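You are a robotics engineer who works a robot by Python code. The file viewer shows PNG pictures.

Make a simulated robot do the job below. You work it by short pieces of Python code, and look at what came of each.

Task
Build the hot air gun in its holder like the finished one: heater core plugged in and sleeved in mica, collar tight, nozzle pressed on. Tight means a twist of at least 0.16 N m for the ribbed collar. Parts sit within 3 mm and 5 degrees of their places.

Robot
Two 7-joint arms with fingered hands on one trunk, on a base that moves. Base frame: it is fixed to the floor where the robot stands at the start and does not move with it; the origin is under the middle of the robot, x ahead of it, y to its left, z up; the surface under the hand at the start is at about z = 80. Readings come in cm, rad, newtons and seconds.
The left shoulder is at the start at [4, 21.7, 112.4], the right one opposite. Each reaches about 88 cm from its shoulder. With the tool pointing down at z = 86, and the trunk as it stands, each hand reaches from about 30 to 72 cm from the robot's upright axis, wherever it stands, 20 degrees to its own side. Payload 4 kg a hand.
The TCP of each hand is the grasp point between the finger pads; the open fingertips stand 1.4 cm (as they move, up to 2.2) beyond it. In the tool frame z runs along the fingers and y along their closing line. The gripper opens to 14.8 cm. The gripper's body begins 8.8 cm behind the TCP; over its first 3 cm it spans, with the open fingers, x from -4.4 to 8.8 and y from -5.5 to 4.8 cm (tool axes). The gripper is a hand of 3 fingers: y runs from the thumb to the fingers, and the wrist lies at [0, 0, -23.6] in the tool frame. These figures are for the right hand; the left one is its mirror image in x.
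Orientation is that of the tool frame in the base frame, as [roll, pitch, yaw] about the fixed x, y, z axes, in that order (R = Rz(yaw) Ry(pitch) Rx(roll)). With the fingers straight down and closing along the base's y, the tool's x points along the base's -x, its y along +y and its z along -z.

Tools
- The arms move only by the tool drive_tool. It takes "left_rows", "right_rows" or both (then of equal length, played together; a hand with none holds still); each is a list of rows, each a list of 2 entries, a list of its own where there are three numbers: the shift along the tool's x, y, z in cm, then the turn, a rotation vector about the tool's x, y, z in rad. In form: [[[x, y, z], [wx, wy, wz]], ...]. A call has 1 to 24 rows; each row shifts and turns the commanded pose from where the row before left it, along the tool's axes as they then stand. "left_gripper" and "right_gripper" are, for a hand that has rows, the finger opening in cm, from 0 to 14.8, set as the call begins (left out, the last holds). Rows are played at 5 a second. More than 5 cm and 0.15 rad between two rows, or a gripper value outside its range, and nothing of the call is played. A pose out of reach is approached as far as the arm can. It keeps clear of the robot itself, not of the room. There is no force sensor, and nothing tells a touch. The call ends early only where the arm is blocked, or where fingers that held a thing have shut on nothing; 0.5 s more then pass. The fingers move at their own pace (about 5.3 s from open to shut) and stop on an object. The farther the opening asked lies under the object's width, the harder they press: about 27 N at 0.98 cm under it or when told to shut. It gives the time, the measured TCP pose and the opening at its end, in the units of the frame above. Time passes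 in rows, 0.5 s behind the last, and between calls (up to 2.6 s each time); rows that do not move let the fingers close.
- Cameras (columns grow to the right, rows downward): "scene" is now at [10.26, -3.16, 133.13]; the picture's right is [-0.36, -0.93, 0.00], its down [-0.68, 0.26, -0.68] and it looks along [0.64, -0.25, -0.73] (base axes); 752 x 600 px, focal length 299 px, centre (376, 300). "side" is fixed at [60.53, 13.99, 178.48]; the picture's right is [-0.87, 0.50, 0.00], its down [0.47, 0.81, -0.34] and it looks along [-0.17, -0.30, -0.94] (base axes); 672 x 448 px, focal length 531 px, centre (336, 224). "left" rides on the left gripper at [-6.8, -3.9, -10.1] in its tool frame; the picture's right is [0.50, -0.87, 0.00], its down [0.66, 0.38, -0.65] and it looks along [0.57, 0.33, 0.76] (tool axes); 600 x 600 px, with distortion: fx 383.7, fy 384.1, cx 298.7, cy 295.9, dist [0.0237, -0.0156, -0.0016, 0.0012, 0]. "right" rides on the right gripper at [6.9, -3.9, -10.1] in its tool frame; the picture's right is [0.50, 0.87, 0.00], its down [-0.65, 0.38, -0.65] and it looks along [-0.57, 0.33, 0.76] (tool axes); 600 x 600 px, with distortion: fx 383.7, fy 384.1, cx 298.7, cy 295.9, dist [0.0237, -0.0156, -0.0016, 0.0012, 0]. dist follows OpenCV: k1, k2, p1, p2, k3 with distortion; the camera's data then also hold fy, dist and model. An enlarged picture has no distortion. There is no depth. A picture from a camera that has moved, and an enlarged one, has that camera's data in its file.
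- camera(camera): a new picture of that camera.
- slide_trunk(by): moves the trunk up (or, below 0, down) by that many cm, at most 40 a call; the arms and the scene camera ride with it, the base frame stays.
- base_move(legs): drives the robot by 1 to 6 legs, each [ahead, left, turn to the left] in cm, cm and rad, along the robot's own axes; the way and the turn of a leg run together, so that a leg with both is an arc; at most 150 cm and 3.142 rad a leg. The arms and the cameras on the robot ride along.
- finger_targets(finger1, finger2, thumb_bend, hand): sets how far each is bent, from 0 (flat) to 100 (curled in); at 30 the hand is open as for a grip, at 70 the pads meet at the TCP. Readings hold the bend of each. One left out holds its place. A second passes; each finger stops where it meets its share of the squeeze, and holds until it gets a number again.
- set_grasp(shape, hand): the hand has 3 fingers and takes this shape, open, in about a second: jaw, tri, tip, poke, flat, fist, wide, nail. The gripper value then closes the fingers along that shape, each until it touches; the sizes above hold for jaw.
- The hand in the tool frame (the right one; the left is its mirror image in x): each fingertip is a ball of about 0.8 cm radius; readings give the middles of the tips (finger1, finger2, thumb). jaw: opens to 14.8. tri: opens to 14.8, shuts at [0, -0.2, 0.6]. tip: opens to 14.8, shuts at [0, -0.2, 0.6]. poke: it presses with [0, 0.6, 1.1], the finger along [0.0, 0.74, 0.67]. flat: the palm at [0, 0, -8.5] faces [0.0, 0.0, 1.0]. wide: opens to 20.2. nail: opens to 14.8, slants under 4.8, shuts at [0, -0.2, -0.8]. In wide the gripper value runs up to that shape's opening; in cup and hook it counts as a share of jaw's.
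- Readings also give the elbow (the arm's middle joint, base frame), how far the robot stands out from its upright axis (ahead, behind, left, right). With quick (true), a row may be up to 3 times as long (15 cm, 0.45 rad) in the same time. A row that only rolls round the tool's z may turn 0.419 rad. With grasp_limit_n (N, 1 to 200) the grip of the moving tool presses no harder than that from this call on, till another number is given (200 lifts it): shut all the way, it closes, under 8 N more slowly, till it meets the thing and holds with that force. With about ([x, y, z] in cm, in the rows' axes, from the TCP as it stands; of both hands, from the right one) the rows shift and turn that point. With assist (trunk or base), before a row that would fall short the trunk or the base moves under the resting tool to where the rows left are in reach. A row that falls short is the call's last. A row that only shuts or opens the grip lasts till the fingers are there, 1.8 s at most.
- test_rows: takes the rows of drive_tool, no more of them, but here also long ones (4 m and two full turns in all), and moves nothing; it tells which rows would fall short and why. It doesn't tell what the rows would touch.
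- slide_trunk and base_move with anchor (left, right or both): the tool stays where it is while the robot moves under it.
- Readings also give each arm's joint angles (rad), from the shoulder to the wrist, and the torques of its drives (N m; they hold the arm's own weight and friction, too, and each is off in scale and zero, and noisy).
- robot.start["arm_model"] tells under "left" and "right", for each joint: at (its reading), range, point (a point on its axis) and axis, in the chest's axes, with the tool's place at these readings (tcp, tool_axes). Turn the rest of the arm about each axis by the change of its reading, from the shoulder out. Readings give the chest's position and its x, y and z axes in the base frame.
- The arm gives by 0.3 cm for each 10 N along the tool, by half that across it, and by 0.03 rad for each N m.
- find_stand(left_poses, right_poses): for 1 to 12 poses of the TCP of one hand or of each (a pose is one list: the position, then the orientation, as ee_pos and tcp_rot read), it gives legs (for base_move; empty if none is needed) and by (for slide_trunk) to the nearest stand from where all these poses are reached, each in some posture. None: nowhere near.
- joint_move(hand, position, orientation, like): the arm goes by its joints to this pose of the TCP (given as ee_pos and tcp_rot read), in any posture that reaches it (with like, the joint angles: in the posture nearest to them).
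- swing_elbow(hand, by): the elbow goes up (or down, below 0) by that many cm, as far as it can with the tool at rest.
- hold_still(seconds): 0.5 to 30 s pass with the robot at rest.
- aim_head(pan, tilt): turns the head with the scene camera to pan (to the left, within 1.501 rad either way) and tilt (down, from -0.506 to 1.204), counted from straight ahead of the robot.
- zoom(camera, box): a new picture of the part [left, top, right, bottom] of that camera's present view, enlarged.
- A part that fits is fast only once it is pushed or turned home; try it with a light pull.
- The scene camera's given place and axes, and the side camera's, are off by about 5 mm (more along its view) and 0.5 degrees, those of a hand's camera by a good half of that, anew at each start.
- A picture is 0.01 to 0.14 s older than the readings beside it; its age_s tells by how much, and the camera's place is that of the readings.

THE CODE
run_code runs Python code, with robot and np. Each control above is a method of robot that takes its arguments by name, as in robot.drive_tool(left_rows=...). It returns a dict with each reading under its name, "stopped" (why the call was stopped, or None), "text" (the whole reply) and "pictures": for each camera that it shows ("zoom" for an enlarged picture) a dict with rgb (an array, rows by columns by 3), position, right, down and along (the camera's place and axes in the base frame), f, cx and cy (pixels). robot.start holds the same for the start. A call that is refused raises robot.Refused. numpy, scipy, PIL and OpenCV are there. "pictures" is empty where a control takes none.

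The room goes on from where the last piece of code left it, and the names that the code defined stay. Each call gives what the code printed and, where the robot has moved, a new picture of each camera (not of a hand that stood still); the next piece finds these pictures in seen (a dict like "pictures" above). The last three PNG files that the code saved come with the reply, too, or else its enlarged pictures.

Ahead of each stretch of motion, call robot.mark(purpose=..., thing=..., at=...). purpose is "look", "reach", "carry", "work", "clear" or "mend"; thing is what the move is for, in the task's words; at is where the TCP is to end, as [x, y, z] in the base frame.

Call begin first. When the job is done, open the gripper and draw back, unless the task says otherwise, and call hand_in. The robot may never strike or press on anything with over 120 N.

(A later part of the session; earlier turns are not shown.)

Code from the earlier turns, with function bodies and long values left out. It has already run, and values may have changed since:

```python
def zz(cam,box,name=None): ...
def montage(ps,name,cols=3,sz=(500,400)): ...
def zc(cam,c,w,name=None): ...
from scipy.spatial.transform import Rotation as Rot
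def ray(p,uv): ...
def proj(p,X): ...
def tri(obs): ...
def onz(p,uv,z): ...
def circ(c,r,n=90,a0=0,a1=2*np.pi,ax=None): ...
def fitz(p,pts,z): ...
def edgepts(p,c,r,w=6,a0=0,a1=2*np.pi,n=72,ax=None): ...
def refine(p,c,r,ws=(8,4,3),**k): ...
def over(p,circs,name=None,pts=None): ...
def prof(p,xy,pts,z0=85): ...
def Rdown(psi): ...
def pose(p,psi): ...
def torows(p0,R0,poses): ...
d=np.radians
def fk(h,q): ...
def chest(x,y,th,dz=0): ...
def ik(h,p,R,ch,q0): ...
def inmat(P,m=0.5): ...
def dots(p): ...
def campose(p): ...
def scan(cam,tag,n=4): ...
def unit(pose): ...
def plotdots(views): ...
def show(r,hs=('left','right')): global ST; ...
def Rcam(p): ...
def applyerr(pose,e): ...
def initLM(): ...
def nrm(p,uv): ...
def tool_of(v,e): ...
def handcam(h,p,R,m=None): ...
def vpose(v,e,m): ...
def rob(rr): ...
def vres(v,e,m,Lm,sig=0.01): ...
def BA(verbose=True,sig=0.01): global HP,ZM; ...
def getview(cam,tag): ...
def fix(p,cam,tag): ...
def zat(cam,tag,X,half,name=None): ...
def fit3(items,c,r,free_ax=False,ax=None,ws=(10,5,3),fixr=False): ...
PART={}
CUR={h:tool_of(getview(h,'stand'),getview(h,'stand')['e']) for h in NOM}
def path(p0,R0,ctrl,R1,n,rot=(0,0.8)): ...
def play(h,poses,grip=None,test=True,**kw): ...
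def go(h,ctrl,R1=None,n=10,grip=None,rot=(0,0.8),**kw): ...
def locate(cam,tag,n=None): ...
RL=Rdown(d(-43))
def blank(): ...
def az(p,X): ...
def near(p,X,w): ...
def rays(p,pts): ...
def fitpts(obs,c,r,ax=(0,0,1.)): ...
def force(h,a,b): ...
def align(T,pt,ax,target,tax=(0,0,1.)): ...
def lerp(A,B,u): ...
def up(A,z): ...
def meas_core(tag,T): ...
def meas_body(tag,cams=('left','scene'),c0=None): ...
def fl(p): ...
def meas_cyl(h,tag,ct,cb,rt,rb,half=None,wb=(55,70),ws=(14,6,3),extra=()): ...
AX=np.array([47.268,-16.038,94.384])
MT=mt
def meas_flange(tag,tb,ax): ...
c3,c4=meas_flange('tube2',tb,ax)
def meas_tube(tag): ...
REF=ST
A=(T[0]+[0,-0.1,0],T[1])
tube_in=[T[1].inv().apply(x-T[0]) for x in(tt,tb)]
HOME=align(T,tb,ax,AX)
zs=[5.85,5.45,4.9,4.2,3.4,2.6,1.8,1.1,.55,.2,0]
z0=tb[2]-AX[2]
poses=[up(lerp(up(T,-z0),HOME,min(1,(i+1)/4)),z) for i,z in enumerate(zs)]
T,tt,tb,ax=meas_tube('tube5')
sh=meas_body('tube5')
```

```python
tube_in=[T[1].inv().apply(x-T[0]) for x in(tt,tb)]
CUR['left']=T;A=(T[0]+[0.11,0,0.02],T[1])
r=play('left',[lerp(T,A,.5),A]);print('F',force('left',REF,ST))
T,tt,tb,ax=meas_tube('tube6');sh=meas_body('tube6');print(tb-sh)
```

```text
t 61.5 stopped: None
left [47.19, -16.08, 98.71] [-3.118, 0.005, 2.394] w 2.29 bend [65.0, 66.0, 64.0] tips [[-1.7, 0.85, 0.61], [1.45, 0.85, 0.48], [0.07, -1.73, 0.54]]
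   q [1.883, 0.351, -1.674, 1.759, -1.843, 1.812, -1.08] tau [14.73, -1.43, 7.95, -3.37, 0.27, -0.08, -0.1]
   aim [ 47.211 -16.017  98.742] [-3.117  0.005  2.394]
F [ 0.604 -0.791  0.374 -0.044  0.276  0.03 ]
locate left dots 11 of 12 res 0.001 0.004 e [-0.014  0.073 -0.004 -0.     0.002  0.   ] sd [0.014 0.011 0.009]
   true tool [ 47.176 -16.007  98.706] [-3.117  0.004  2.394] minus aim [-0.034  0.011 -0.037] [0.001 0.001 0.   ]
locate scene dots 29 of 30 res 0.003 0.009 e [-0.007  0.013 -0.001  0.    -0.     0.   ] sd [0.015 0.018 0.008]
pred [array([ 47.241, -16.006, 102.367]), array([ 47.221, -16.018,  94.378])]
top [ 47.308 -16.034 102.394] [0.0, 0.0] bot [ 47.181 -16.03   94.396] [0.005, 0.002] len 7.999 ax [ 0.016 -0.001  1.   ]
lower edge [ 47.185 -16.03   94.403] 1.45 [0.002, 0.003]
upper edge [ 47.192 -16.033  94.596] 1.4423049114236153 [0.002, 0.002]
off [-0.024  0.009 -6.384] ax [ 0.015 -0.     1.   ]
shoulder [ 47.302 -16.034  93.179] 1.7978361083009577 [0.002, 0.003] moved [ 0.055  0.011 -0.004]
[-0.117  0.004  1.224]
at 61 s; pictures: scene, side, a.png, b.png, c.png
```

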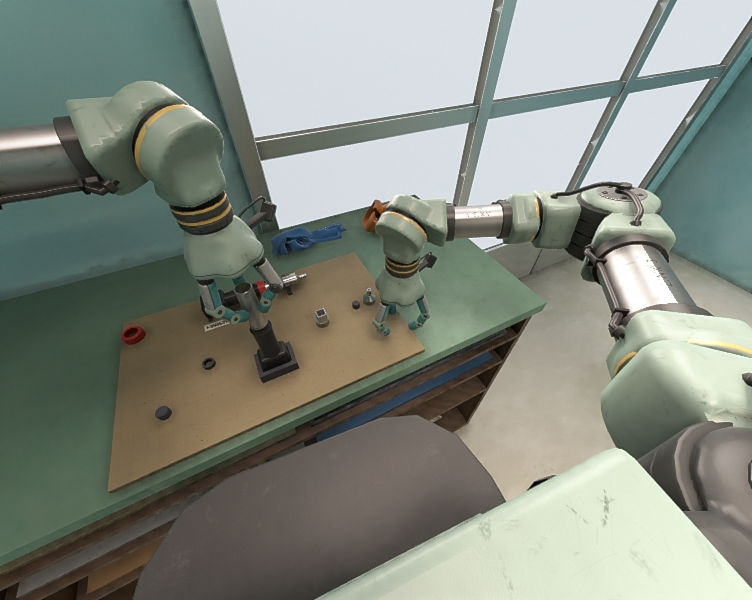

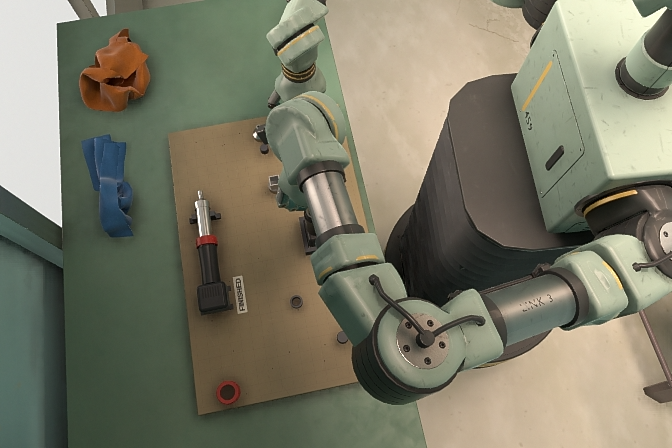

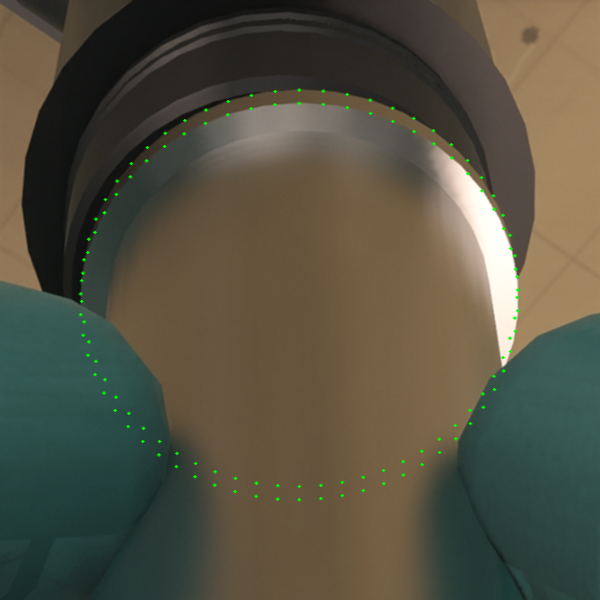

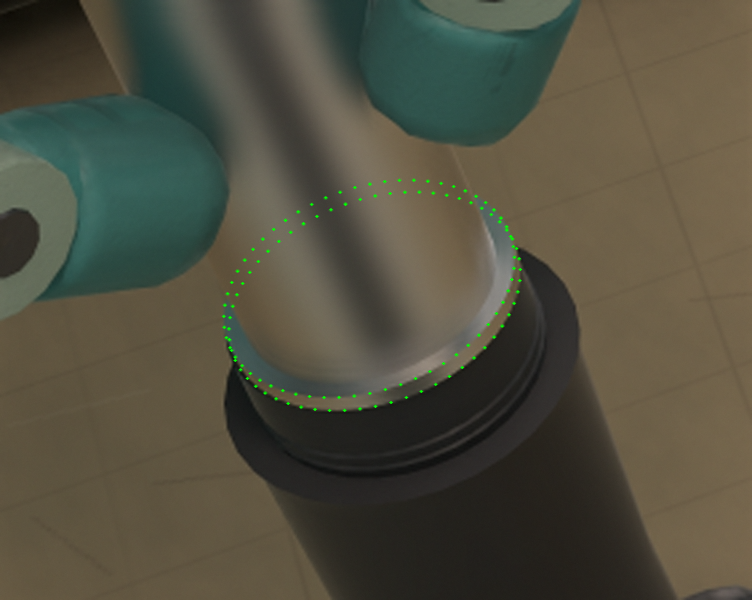

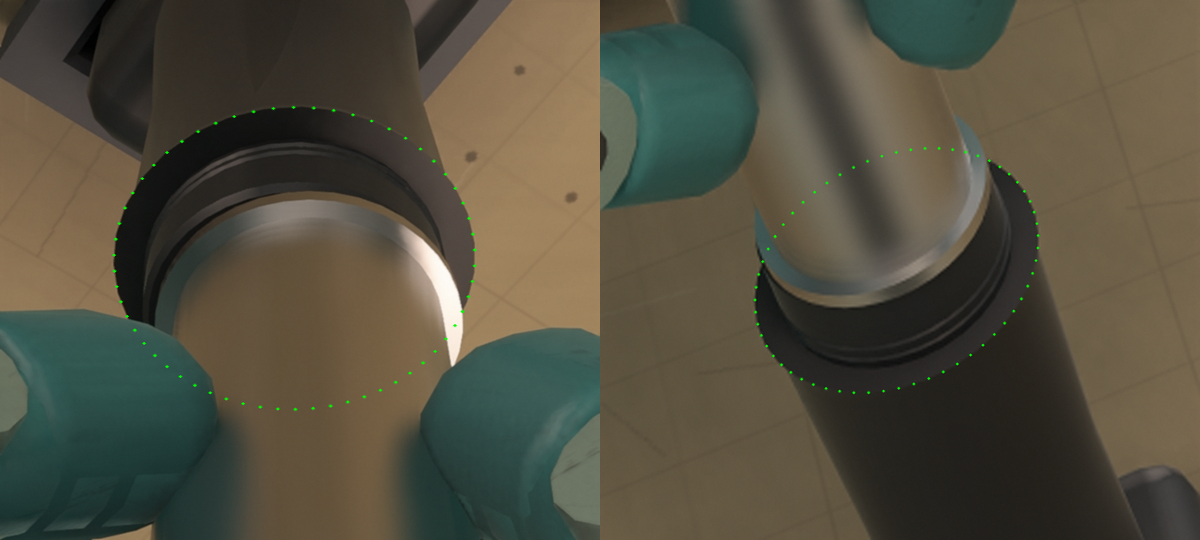

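```python
CUR['left']=A=T
robot.mark(purpose='clear',thing='steel heater tube',at=fl(A[0]+[0,0,6.5]))
r=play('left',[A]*2+path(*A,[A[0]+[0.05,0,6.5]],RL,6),grip=6.2)
c=PART['collar'];g=[c[0],c[1],84.8];A=CUR['left'][0];RC=Rdown(d(20))
robot.mark(purpose='reach',thing='ribbed collar',at=fl([c[0],c[1],82.8]))
r=go('left',[A+[5,3,0.8],[c[0]-2,c[1]-1.5,98],[c[0],c[1],89],g],RC,n=17)
T=locate('left','col0');locate('scene','col0');locate('side','col0')
pp=[zat(cam,'col0',c,3) for cam in('left','scene')]
c2,r2,_,res=fit3([(p,) for p in pp],c,1.302,ws=(6,3));print('collar',c2,r2,res,c2-c)
montage([over(p,[(c,1.302)]) for p in pp],'b',2,(700,600))
pp=[zat(cam,'col0',AX+[0,0,4],5.5) for cam in('scene','side')]
TT,r2,_,res=fit3([(p,) for p in pp],AX+[-.1,0,8],1.122,ws=(8,4,3));print('tube top',TT,r2,res)
montage([over(p,[(TT,r2)]) for p in pp],'a',2,(700,540));sh=meas_body('col0',('scene','side'))
```

```text
t 64.7 stopped: None
left [47.28, -16.05, 105.31] [-3.136, 0.003, 2.393] w 6.19 bend [53.0, 53.0, 53.0] tips [[-3.39, 1.88, 0.64], [3.34, 1.99, 0.61], [-0.04, -3.97, 0.61]]
   q [2.016, 0.323, -1.662, 1.667, -1.77, 1.92, -1.192] tau [14.69, -1.97, 8.21, -4.51, 0.39, -0.07, -0.11]
   aim [ 47.226 -16.007 105.206] [3.142 0.    2.391]
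t 69.3 stopped: None
left [74.43, 1.49, 84.67] [-3.139, 0.002, -2.794] w 6.19 bend [53.0, 53.0, 53.0] tips [[-3.39, 1.88, 0.64], [3.34, 1.99, 0.61], [-0.04, -3.97, 0.61]]
   q [1.616, 0.552, -1.84, 0.949, -1.899, 1.663, -0.929] tau [18.33, -1.79, 6.96, -2.78, 0.32, -0.11, -0.05]
   aim [74.435  1.556 84.8  ] [ 3.142  0.    -2.793]
locate left dots 2 of 3 res 0.004 0.006 e [-0.014 -0.002  0.131  0.001  0.     0.   ] sd [0.035 0.015 0.032]
   true tool [74.416  1.488 84.801] [-3.14   0.002 -2.794] minus aim [-0.019 -0.068  0.001] [-0.001 -0.002 -0.001]
locate scene dots 30 of 32 res 0.003 0.009 e [-0.008  0.004  0.007  0.    -0.    -0.   ] sd [0.015 0.018 0.008]
locate side dots 31 of 54 res 0.002 0.005 e [ 0.    -0.003  0.003 -0.     0.    -0.   ] sd [0.033 0.034 0.011]
collar [74.42   1.551 82.786] 1.2998637839016183 [0.002, 0.004] [-0.015 -0.005  0.016]
tube top [ 47.276 -16.049 102.382] 1.12307798207804 [0.0, 0.0]
shoulder [ 47.277 -16.027  93.183] 1.7995630536127785 [0.003, 0.003] moved [0.03  0.018 0.   ]
at 69 s; pictures: scene, left, side, b.png, a.png, c.png
```

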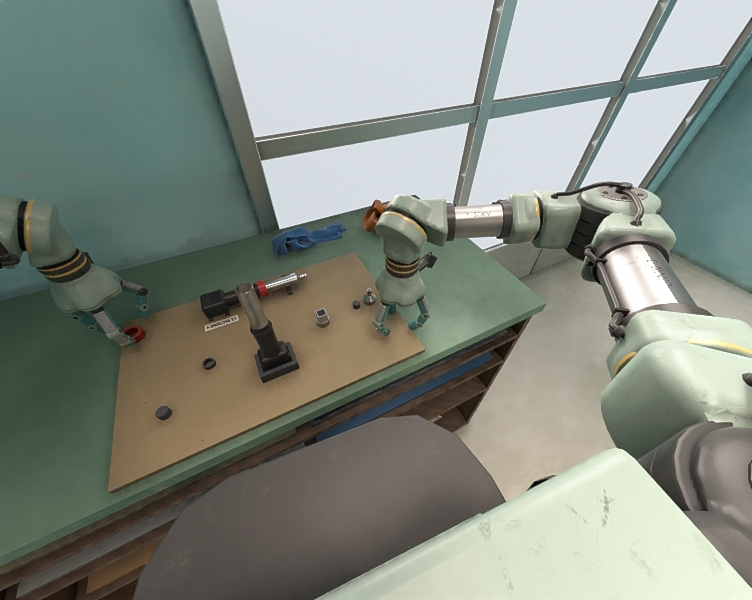

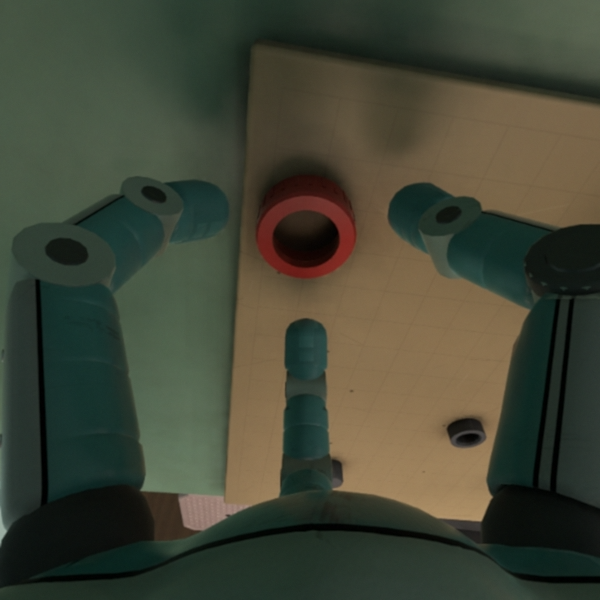

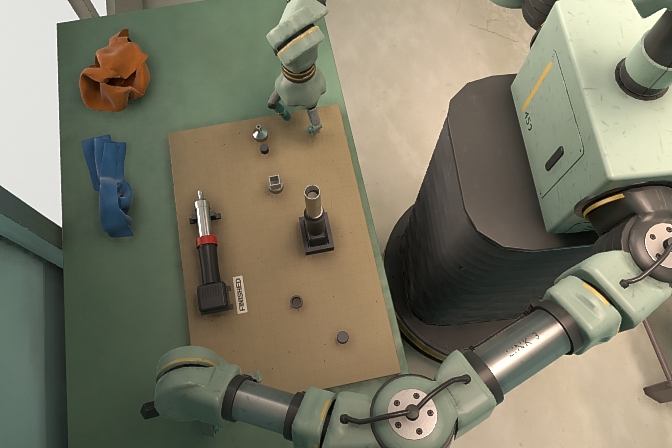

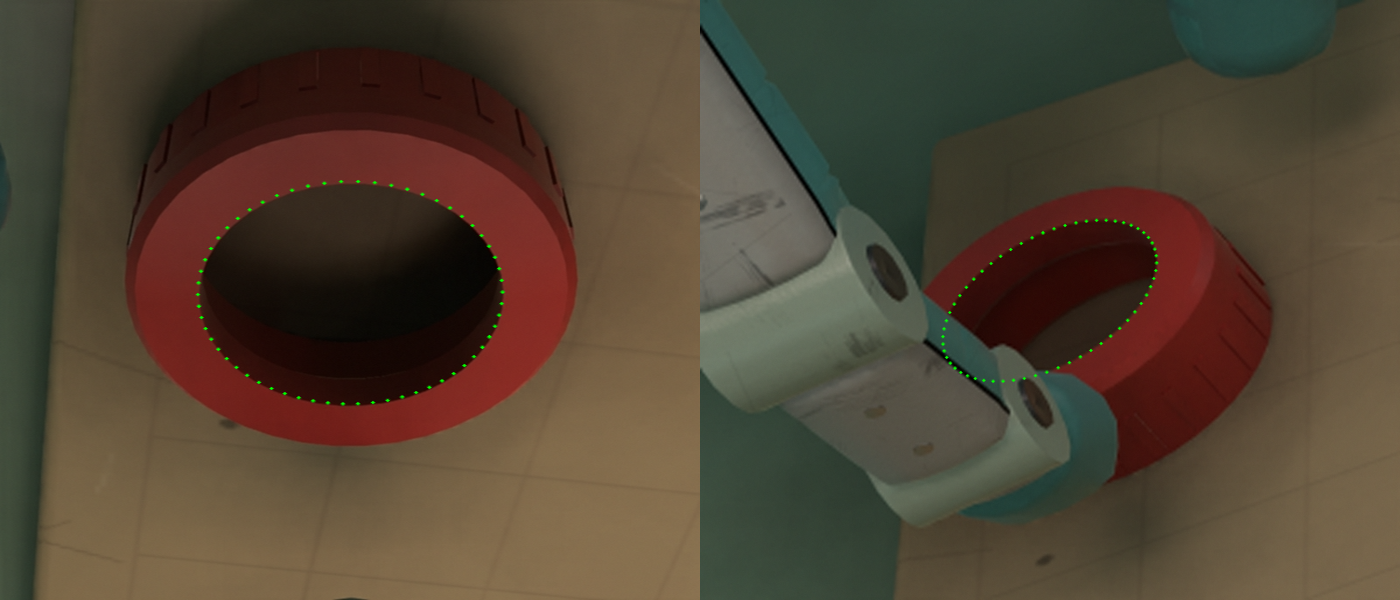

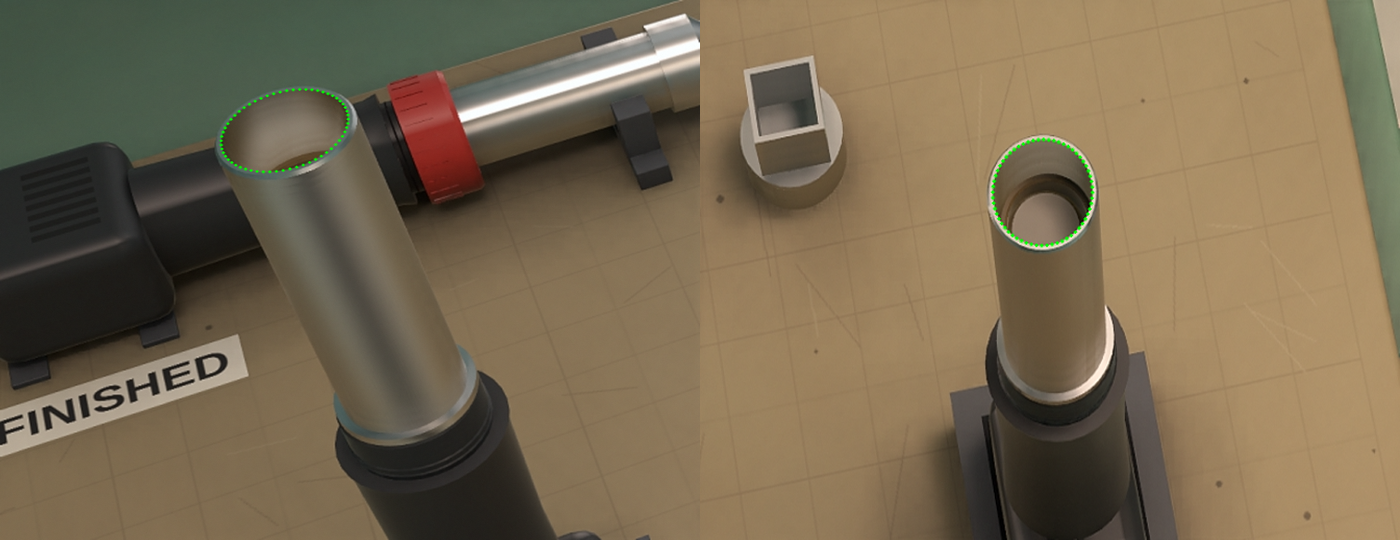

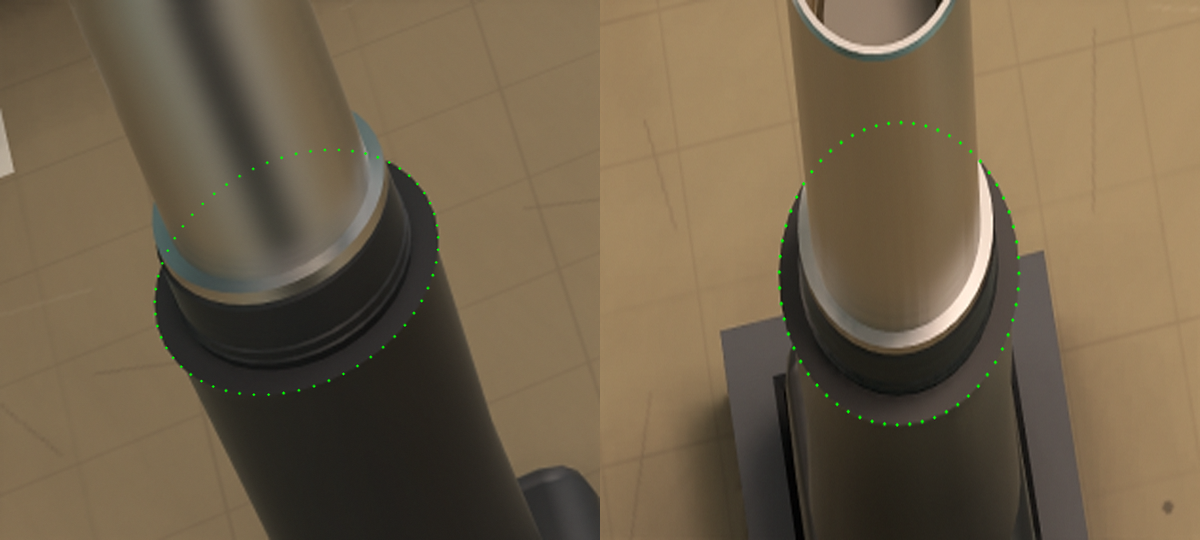

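```python
AX=np.array([47.277,-16.03,94.383])
CUR['left']=T;c=PART['collar'];G=(np.array([c[0],c[1],82.8]),RC)
r=play('left',[lerp(T,G,u) for u in(.2,.55,.87,1)])
r=play('left',[G],grip=0,grasp_limit_n=16)
T=locate('left','col1');locate('scene','col1')
def meas_collar(tag,ct,ax=(0,0,1.),ws=(14,8,4,3),cams=('left','scene'),extra=()):
    pp=[zat(cam,tag,ct-[0,0,.6],3.0) for cam in cams]
    ct,r1,ax,res=fit3([(p,) for p in pp],ct,1.302,free_ax=True,ax=ax,ws=ws,fixr=True);print('collar top',ct,ax,res)
    cs=[(ct,1.302,ax),(ct,1.85,ax),(ct-1.6*ax,1.97,ax)]+list(extra)
    for p,n in zip(pp,'abc'): over(p,cs,n)
    return ct,ax
kt,ax=meas_collar('col1',c)
```

```text
t 70.4 stopped: None
left [74.62, 1.56, 82.87] [-3.139, 0.002, -2.794] w 6.19 bend [53.0, 53.0, 53.0] tips [[-3.39, 1.88, 0.64], [3.34, 1.99, 0.61], [-0.04, -3.97, 0.61]]
   q [1.58, 0.543, -1.834, 0.923, -1.897, 1.628, -0.927] tau [17.55, -1.43, 7.24, -2.73, 0.31, -0.17, -0.07]
   aim [74.435  1.556 82.8  ] [-3.142  0.    -2.793]
t 72.3 stopped: None
left [74.61, 1.58, 82.86] [-3.139, 0.002, -2.794] w 3.57 bend [62.0, 62.0, 60.0] tips [[-2.17, 1.03, 0.48], [2.03, 1.15, 0.48], [-0.05, -2.54, 0.54]]
   q [1.58, 0.543, -1.834, 0.925, -1.897, 1.628, -0.927] tau [17.98, -1.9, 6.8, -2.77, 0.36, -0.08, -0.09]
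   aim [74.435  1.556 82.8  ] [-3.142  0.    -2.793]
locate left dots 3 of 3 res 0.002 0.002 e [-0.04  -0.031 -0.022  0.001  0.     0.   ] sd [0.035 0.013 0.03 ]
   true tool [74.57   1.549 82.838] [-3.14   0.002 -2.794] minus aim [ 0.136 -0.007  0.038] [-0.    -0.002 -0.001]
locate scene dots 29 of 30 res 0.003 0.008 e [-0.018  0.007  0.003  0.    -0.    -0.   ] sd [0.016 0.018 0.008]
collar top [74.625  1.499 82.869] [ 0.    -0.014  1.   ] [0.001, 0.004]
at 72 s; pictures: scene, left, side, a.png, b.png
```

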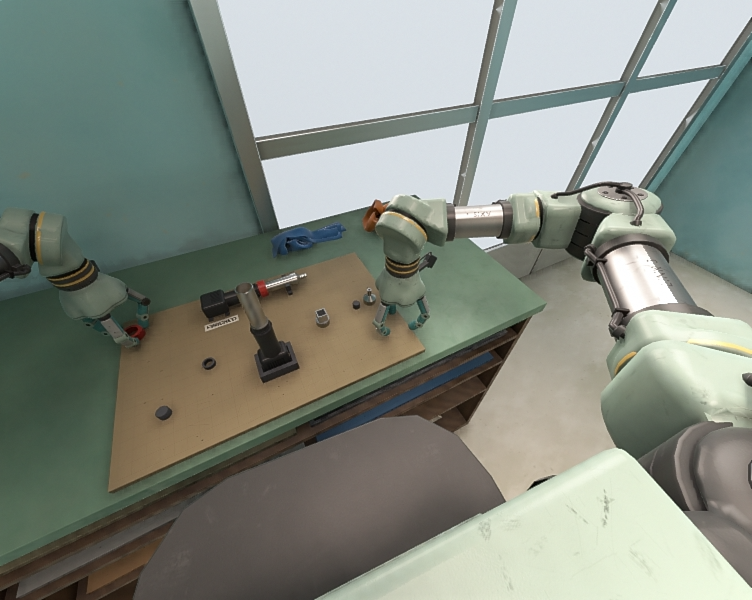

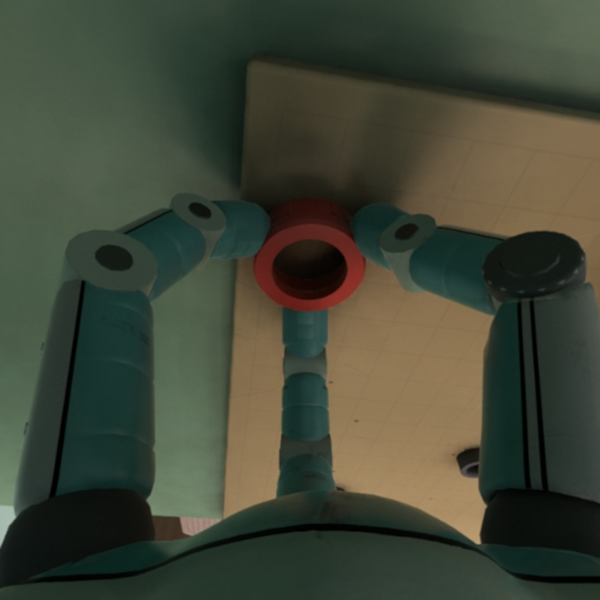

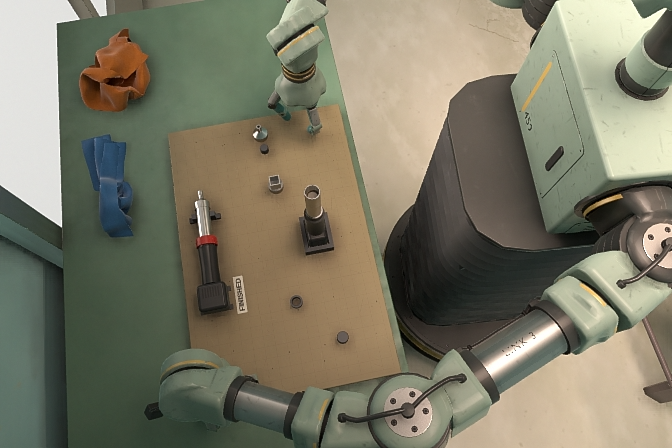

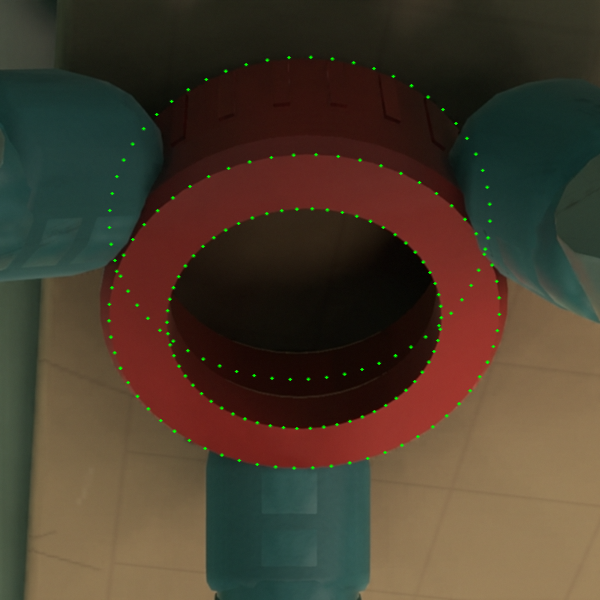

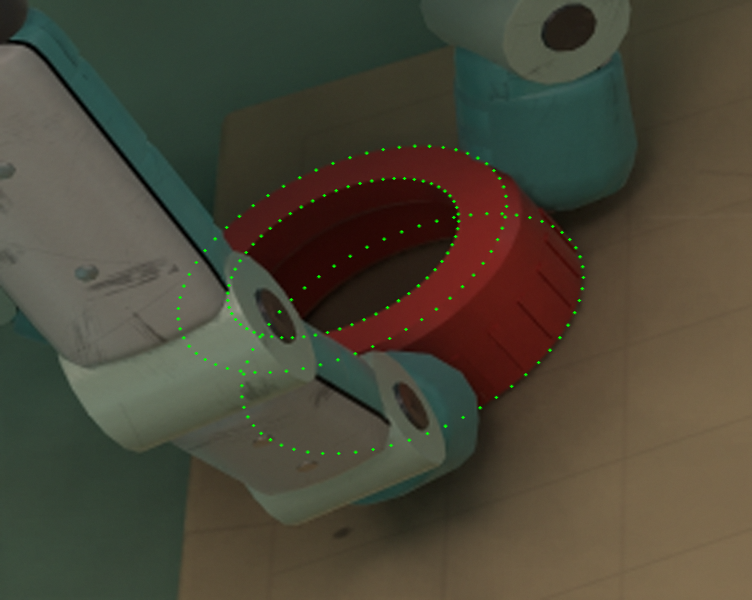

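```python
CUR['left']=T;g=T[0]
col_in=(T[1].inv().apply(kt-T[0]),T[1].inv().apply(ax))
def colpose(top,psi):
    "tool pose that holds the collar level with its top centre at top"
    R=Rdown(psi);R=Rot.from_rotvec(np.cross(R.apply(col_in[1]),[0,0,1.]))*R
    return np.array(top)-R.apply(col_in[0]),R
H=colpose(TT+[0,0,2.2],d(90))
robot.mark(purpose='carry',thing='ribbed collar',at=fl(H[0]))
r=go('left',[[g[0],g[1],89],[g[0]-8,g[1]-5,105],[H[0][0],H[0][1],109],H[0]],H[1],n=21,rot=(.1,.9))
T=locate('left','col2');locate('scene','col2')
kt,ax=meas_collar('col2',T[0]+T[1].apply(col_in[0]),T[1].apply(col_in[1]),extra=[(TT,1.122)]);print(kt-TT)
```

```text
t 77.8 stopped: None
left [47.31, -16.01, 104.47] [-3.133, -0.006, -1.574] w 3.57 bend [62.0, 62.0, 60.0] tips [[-2.07, 1.23, 0.51], [2.03, 1.15, 0.48], [-0.05, -2.54, 0.54]]
   q [1.869, 0.325, -1.471, 1.684, -2.016, 2.135, 1.077] tau [14.94, -1.28, 8.2, -3.52, 0.37, -0.07, -0.16]
   aim [ 47.211 -16.084 104.55 ] [-3.127 -0.002 -1.571]
locate left dots 12 of 18 res 0.002 0.008 e [ 0.057 -0.057  0.083  0.001 -0.001  0.001] sd [0.016 0.012 0.012]
   true tool [ 47.367 -16.067 104.553] [-3.132 -0.005 -1.573] minus aim [0.156 0.017 0.003] [-0.003  0.004 -0.002]
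locate scene dots 30 of 35 res 0.002 0.008 e [-0.004  0.018  0.007  0.    -0.     0.   ] sd [0.015 0.018 0.008]
collar top [ 47.436 -16.048 104.588] [0.002 0.005 1.   ] [0.002, 0.002]
[0.16  0.001 2.206]
at 78 s; pictures: scene, left, side, a.png, b.png
```

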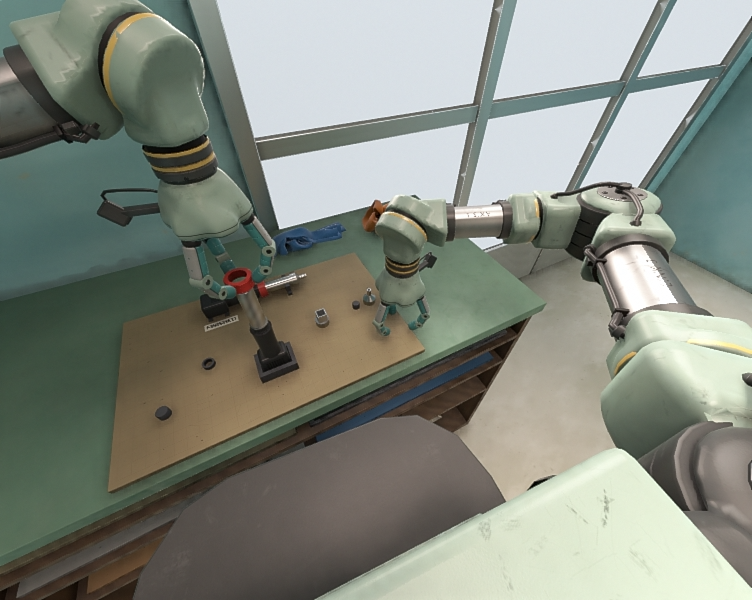

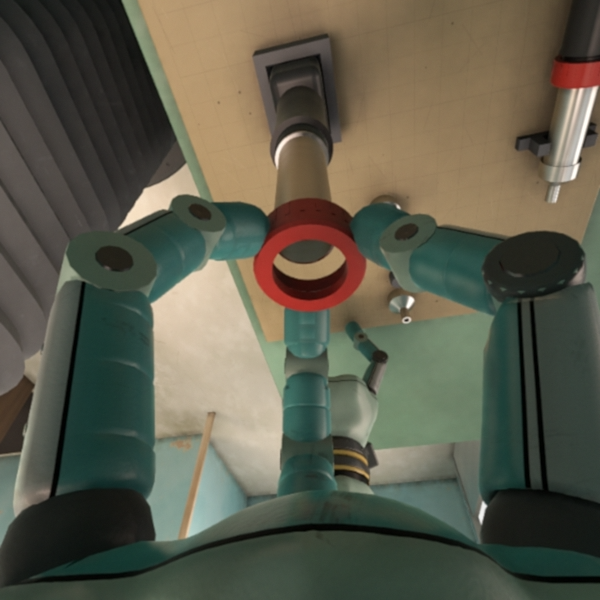

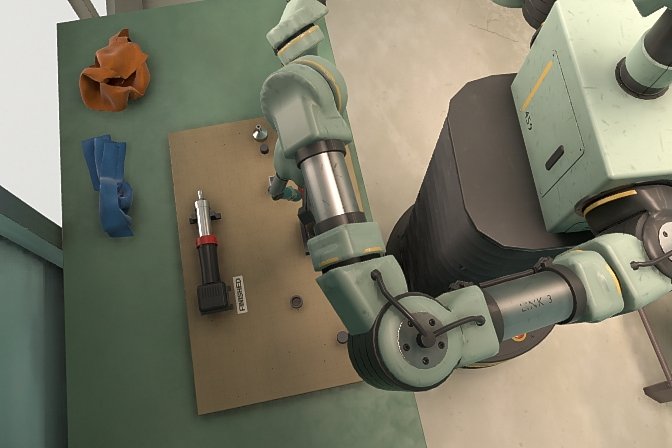

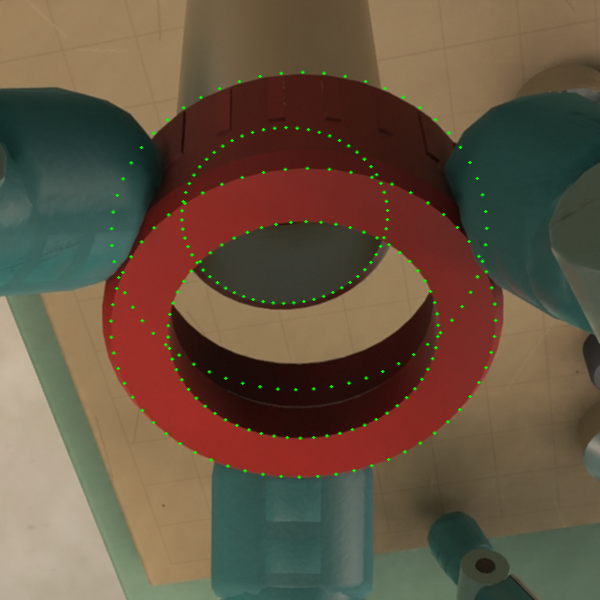

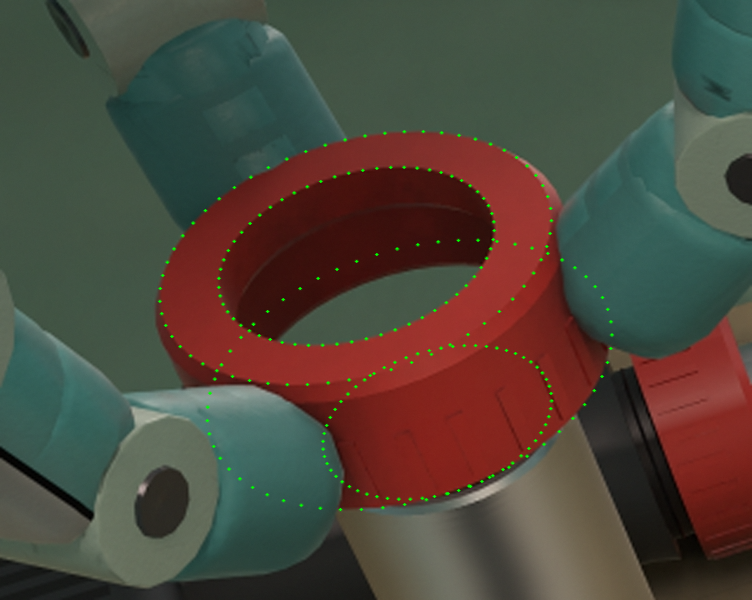

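```python
col_in=(T[1].inv().apply(kt-T[0]),T[1].inv().apply(ax))
REF=ST;CUR['left']=T;A=(T[0]+[-0.11,0,0],T[1])
r=play('left',[up(A,z) for z in(-.2,-.6,-1.05,-1.35)]);print('F',force('left',REF,ST))
def mc(tag,**k):
    T=locate('left',tag);locate('scene',tag);pr=T[0]+T[1].apply(col_in[0])
    kt,ax=meas_collar(tag,pr,T[1].apply(col_in[1]),**k);print('off',kt-TT,'slip',kt-pr);return T,kt,ax
T,kt,ax=mc('col3',extra=[(TT,1.122)],ws=(6,4,3))
```

```text
t 79.0 stopped: None
left [47.2, -16.1, 103.16] [-3.133, -0.006, -1.574] w 3.57 bend [62.0, 62.0, 60.0] tips [[-2.07, 1.23, 0.51], [2.03, 1.15, 0.48], [-0.05, -2.54, 0.54]]
   q [1.843, 0.326, -1.475, 1.705, -2.03, 2.115, 1.101] tau [14.68, -1.3, 8.14, -3.13, 0.29, -0.11, -0.07]
   aim [ 47.257 -16.067 103.203] [-3.132 -0.005 -1.573]
F [ 0.67  -0.149  0.898  0.122  0.196 -0.086]
locate left dots 13 of 18 res 0.002 0.012 e [ 0.072 -0.021  0.036  0.001 -0.001  0.001] sd [0.014 0.011 0.011]
   true tool [ 47.272 -16.121 103.196] [-3.132 -0.005 -1.573] minus aim [ 0.015 -0.054 -0.008] [0. 0. 0.]
locate scene dots 30 of 35 res 0.003 0.009 e [-0.012  0.012 -0.002  0.    -0.     0.   ] sd [0.015 0.018 0.008]
collar top [ 47.341 -16.107 103.228] [0.003 0.003 1.   ] [0.002, 0.003]
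off [ 0.065 -0.058  0.846] slip [-0.    -0.005 -0.002]
at 79 s; pictures: scene, left, side, a.png, b.png
```

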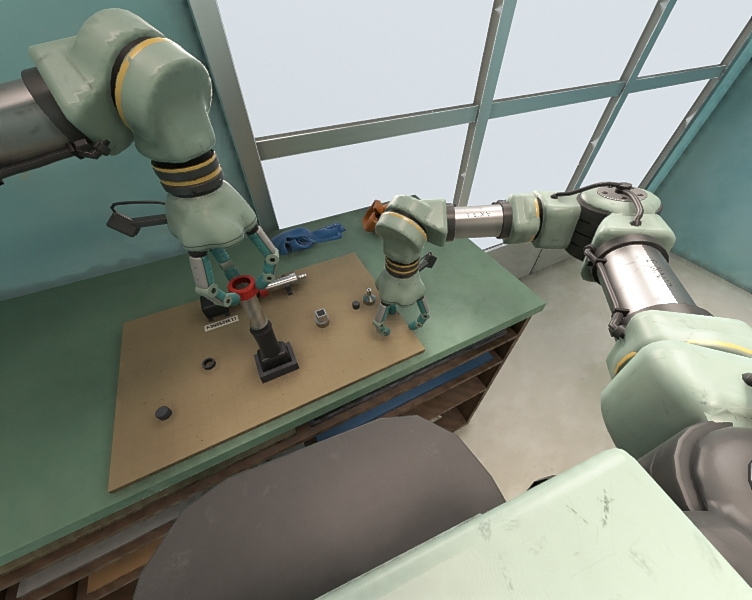

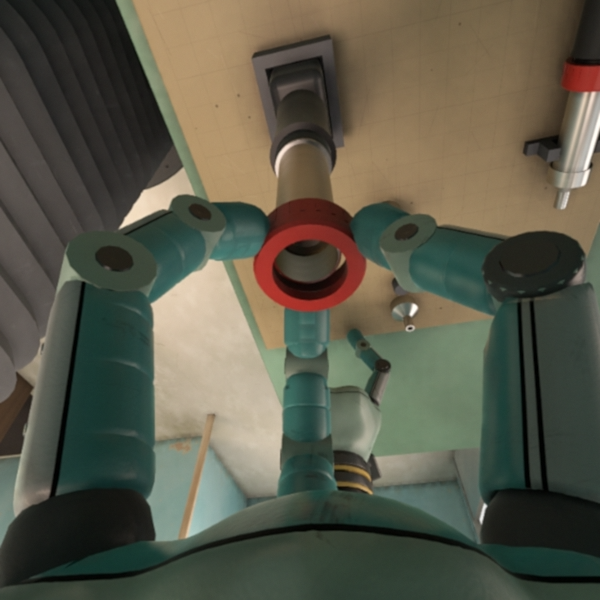

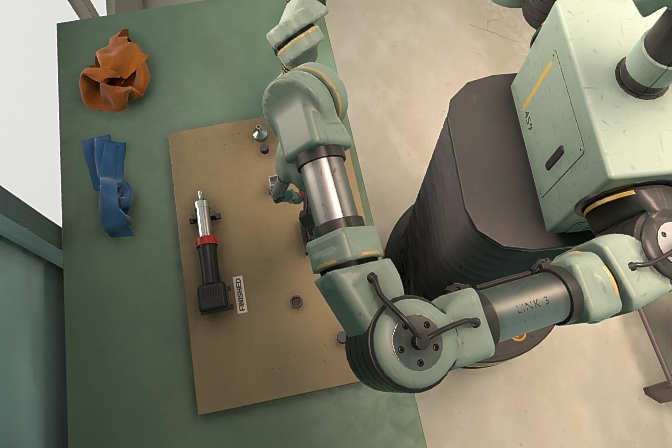

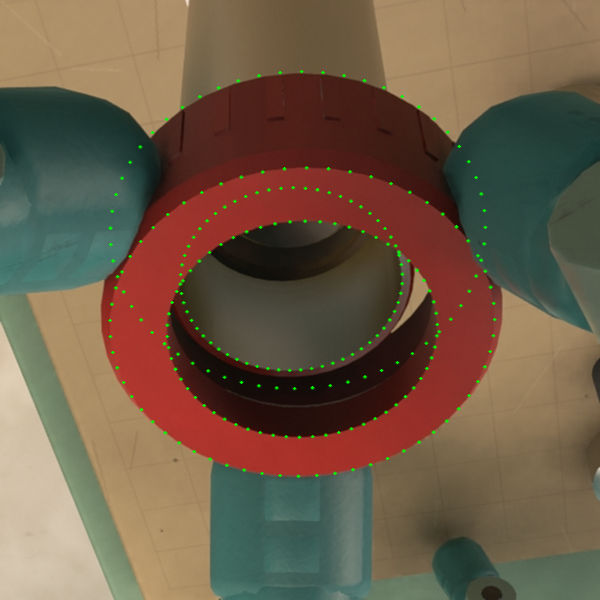

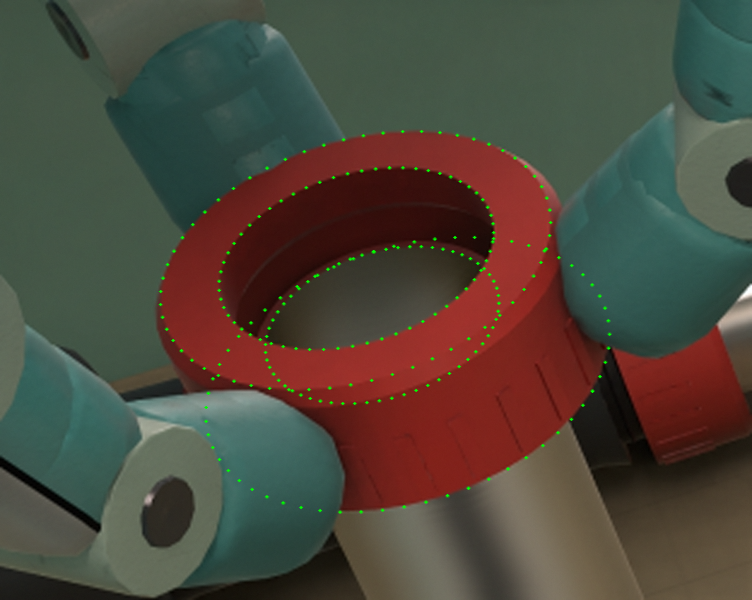

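```python
REF=ST;CUR['left']=T;A=(T[0]+[-0.05,0.055,0],T[1])
r=play('left',[up(A,z) for z in(-.1,-.25,-.45,-.7,-.95)]);print('F',force('left',REF,ST))
T,kt,ax=mc('col4',extra=[(TT,1.122)],ws=(6,4,3))
```

```text
t 80.3 stopped: None
left [47.23, -16.01, 102.34] [-3.131, -0.004, -1.575] w 3.57 bend [62.0, 62.0, 60.0] tips [[-2.07, 1.23, 0.51], [2.03, 1.15, 0.48], [-0.05, -2.54, 0.54]]
   q [1.824, 0.33, -1.477, 1.726, -2.039, 2.101, 1.122] tau [14.66, -1.33, 8.58, -2.92, 0.3, -0.11, -0.05]
   aim [ 47.222 -16.066 102.246] [-3.132 -0.005 -1.573]
F [ 0.557 -0.142 -0.429  0.083  0.082 -0.019]
locate left dots 13 of 20 res 0.002 0.007 e [-0.106 -0.037 -0.075 -0.001  0.     0.001] sd [0.013 0.01  0.011]
   true tool [ 47.124 -16.047 102.265] [-3.131 -0.005 -1.574] minus aim [-0.098  0.02   0.019] [ 0.    -0.    -0.001]
locate scene dots 30 of 35 res 0.003 0.009 e [-0.008  0.013  0.001  0.    -0.     0.   ] sd [0.015 0.018 0.008]
collar top [ 47.192 -16.022 102.315] [-0.017  0.002  1.   ] [0.009, 0.006]
off [-0.084  0.027 -0.067] slip [-0.001  0.006  0.016]
at 80 s; pictures: scene, left, side, a.png, b.png
```

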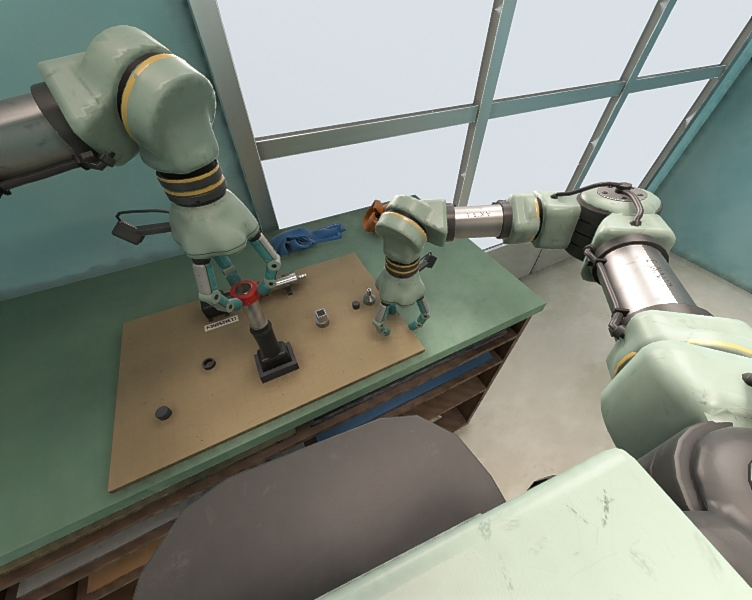

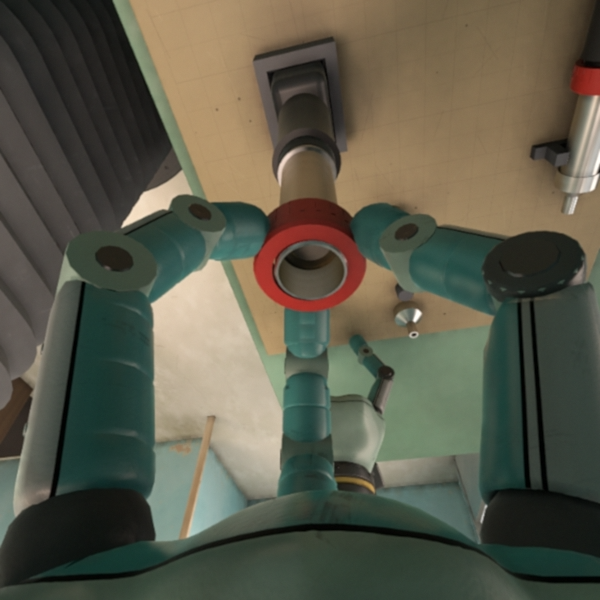

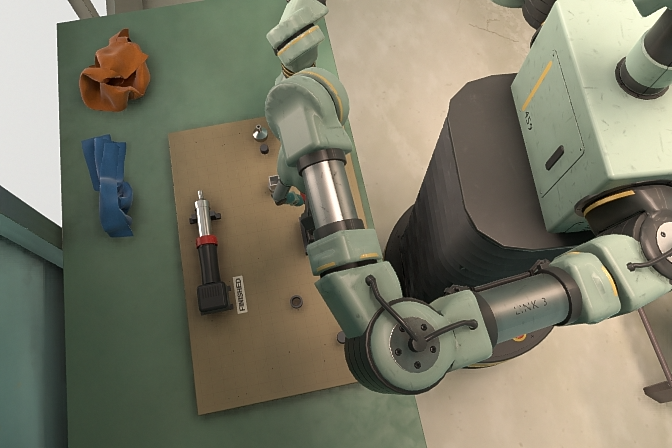

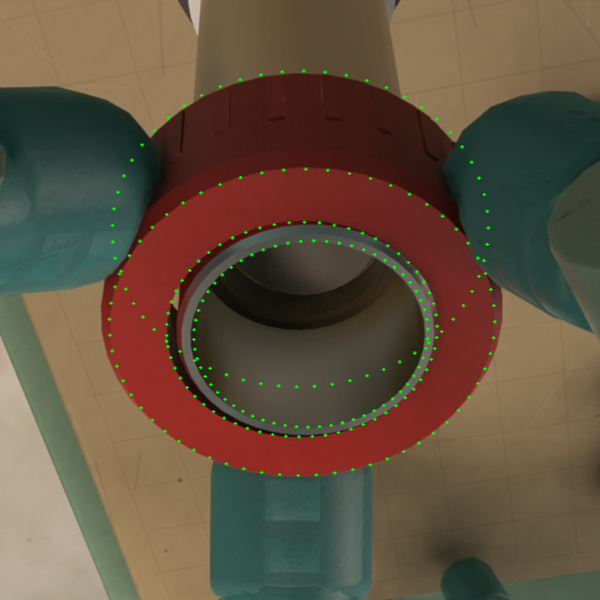

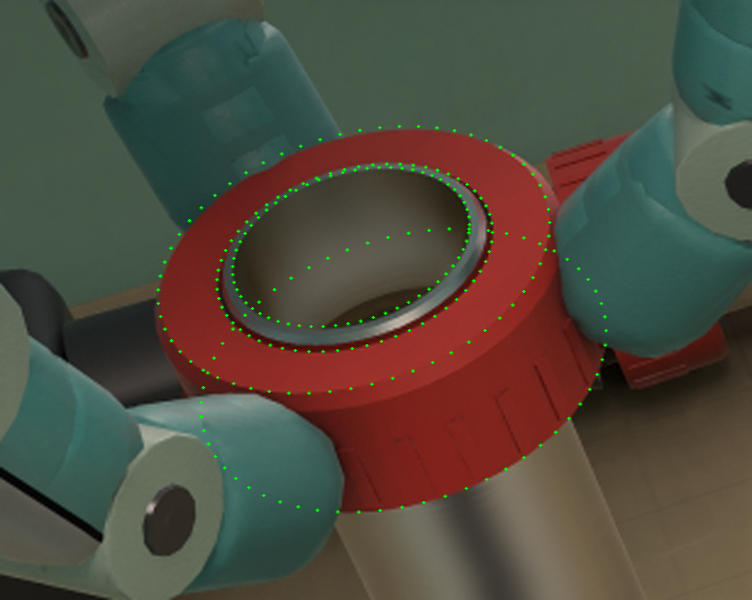

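```python
CUR['left']=T;k0=T[0]+T[1].apply(col_in[0]);k1=np.r_[AX[:2],96.45]
n=13;w=np.r_[.5,np.ones(n-2),.5];w=np.cumsum(w)/w.sum();t=np.arange(1,n+1)/n;u=t*t*(3-2*t)
poses=[colpose(np.r_[k0[:2]+(k1[:2]-k0[:2])*min(1,3*a),k0[2]+(k1[2]-k0[2])*(b+c_)/2],d(90+88*c_)) for a,b,c_ in zip(t,u,w)]
robot.mark(purpose='carry',thing='ribbed collar: down the tube to the thread',at=fl(poses[-1][0]))
r=play('left',poses);print('F',force('left',REF,ST))
T,kt,ax=mc('col5',ws=(6,4,3),extra=[(AX-[0,0,1.2],1.8)]);print([l for l in ST['text'].split('\n') if 'allow' in l])
```

```text
t 83.4 stopped: None
left [47.42, -16.06, 96.43] [-3.126, -0.004, -0.028] w 3.6 bend [62.0, 62.0, 60.0] tips [[-2.07, 1.23, 0.51], [2.12, 1.25, 0.54], [-0.05, -2.54, 0.54]]
   q [1.59, 0.309, -1.326, 1.754, -2.358, 2.309, 2.567] tau [14.95, -2.23, 8.47, -1.76, 0.34, -0.07, -0.05]
   aim [ 47.294 -16.1    96.415] [-3.129 -0.001 -0.035]
F [ 3.127 -0.346 -0.519  0.133  0.611 -0.007]
locate left dots 10 of 12 res 0.002 0.005 e [-0.049 -0.007  0.01   0.     0.001 -0.   ] sd [0.01  0.011 0.009]
   true tool [ 47.371 -16.067  96.44 ] [-3.126 -0.003 -0.028] minus aim [0.077 0.033 0.025] [ 0.004 -0.002  0.007]
locate scene dots 28 of 31 res 0.003 0.009 e [-0.014  0.015  0.013  0.    -0.     0.   ] sd [0.015 0.019 0.009]
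collar top [ 47.361 -16.017  96.489] [-0.004 -0.015  1.   ] [0.002, 0.004]
off [ 0.085  0.032 -5.893] slip [ 0.008 -0.02   0.014]
["left joints allow a turn about the tool's z of: [5.76, -0.698]"]
at 83 s; pictures: scene, left, side, a.png, b.png
```

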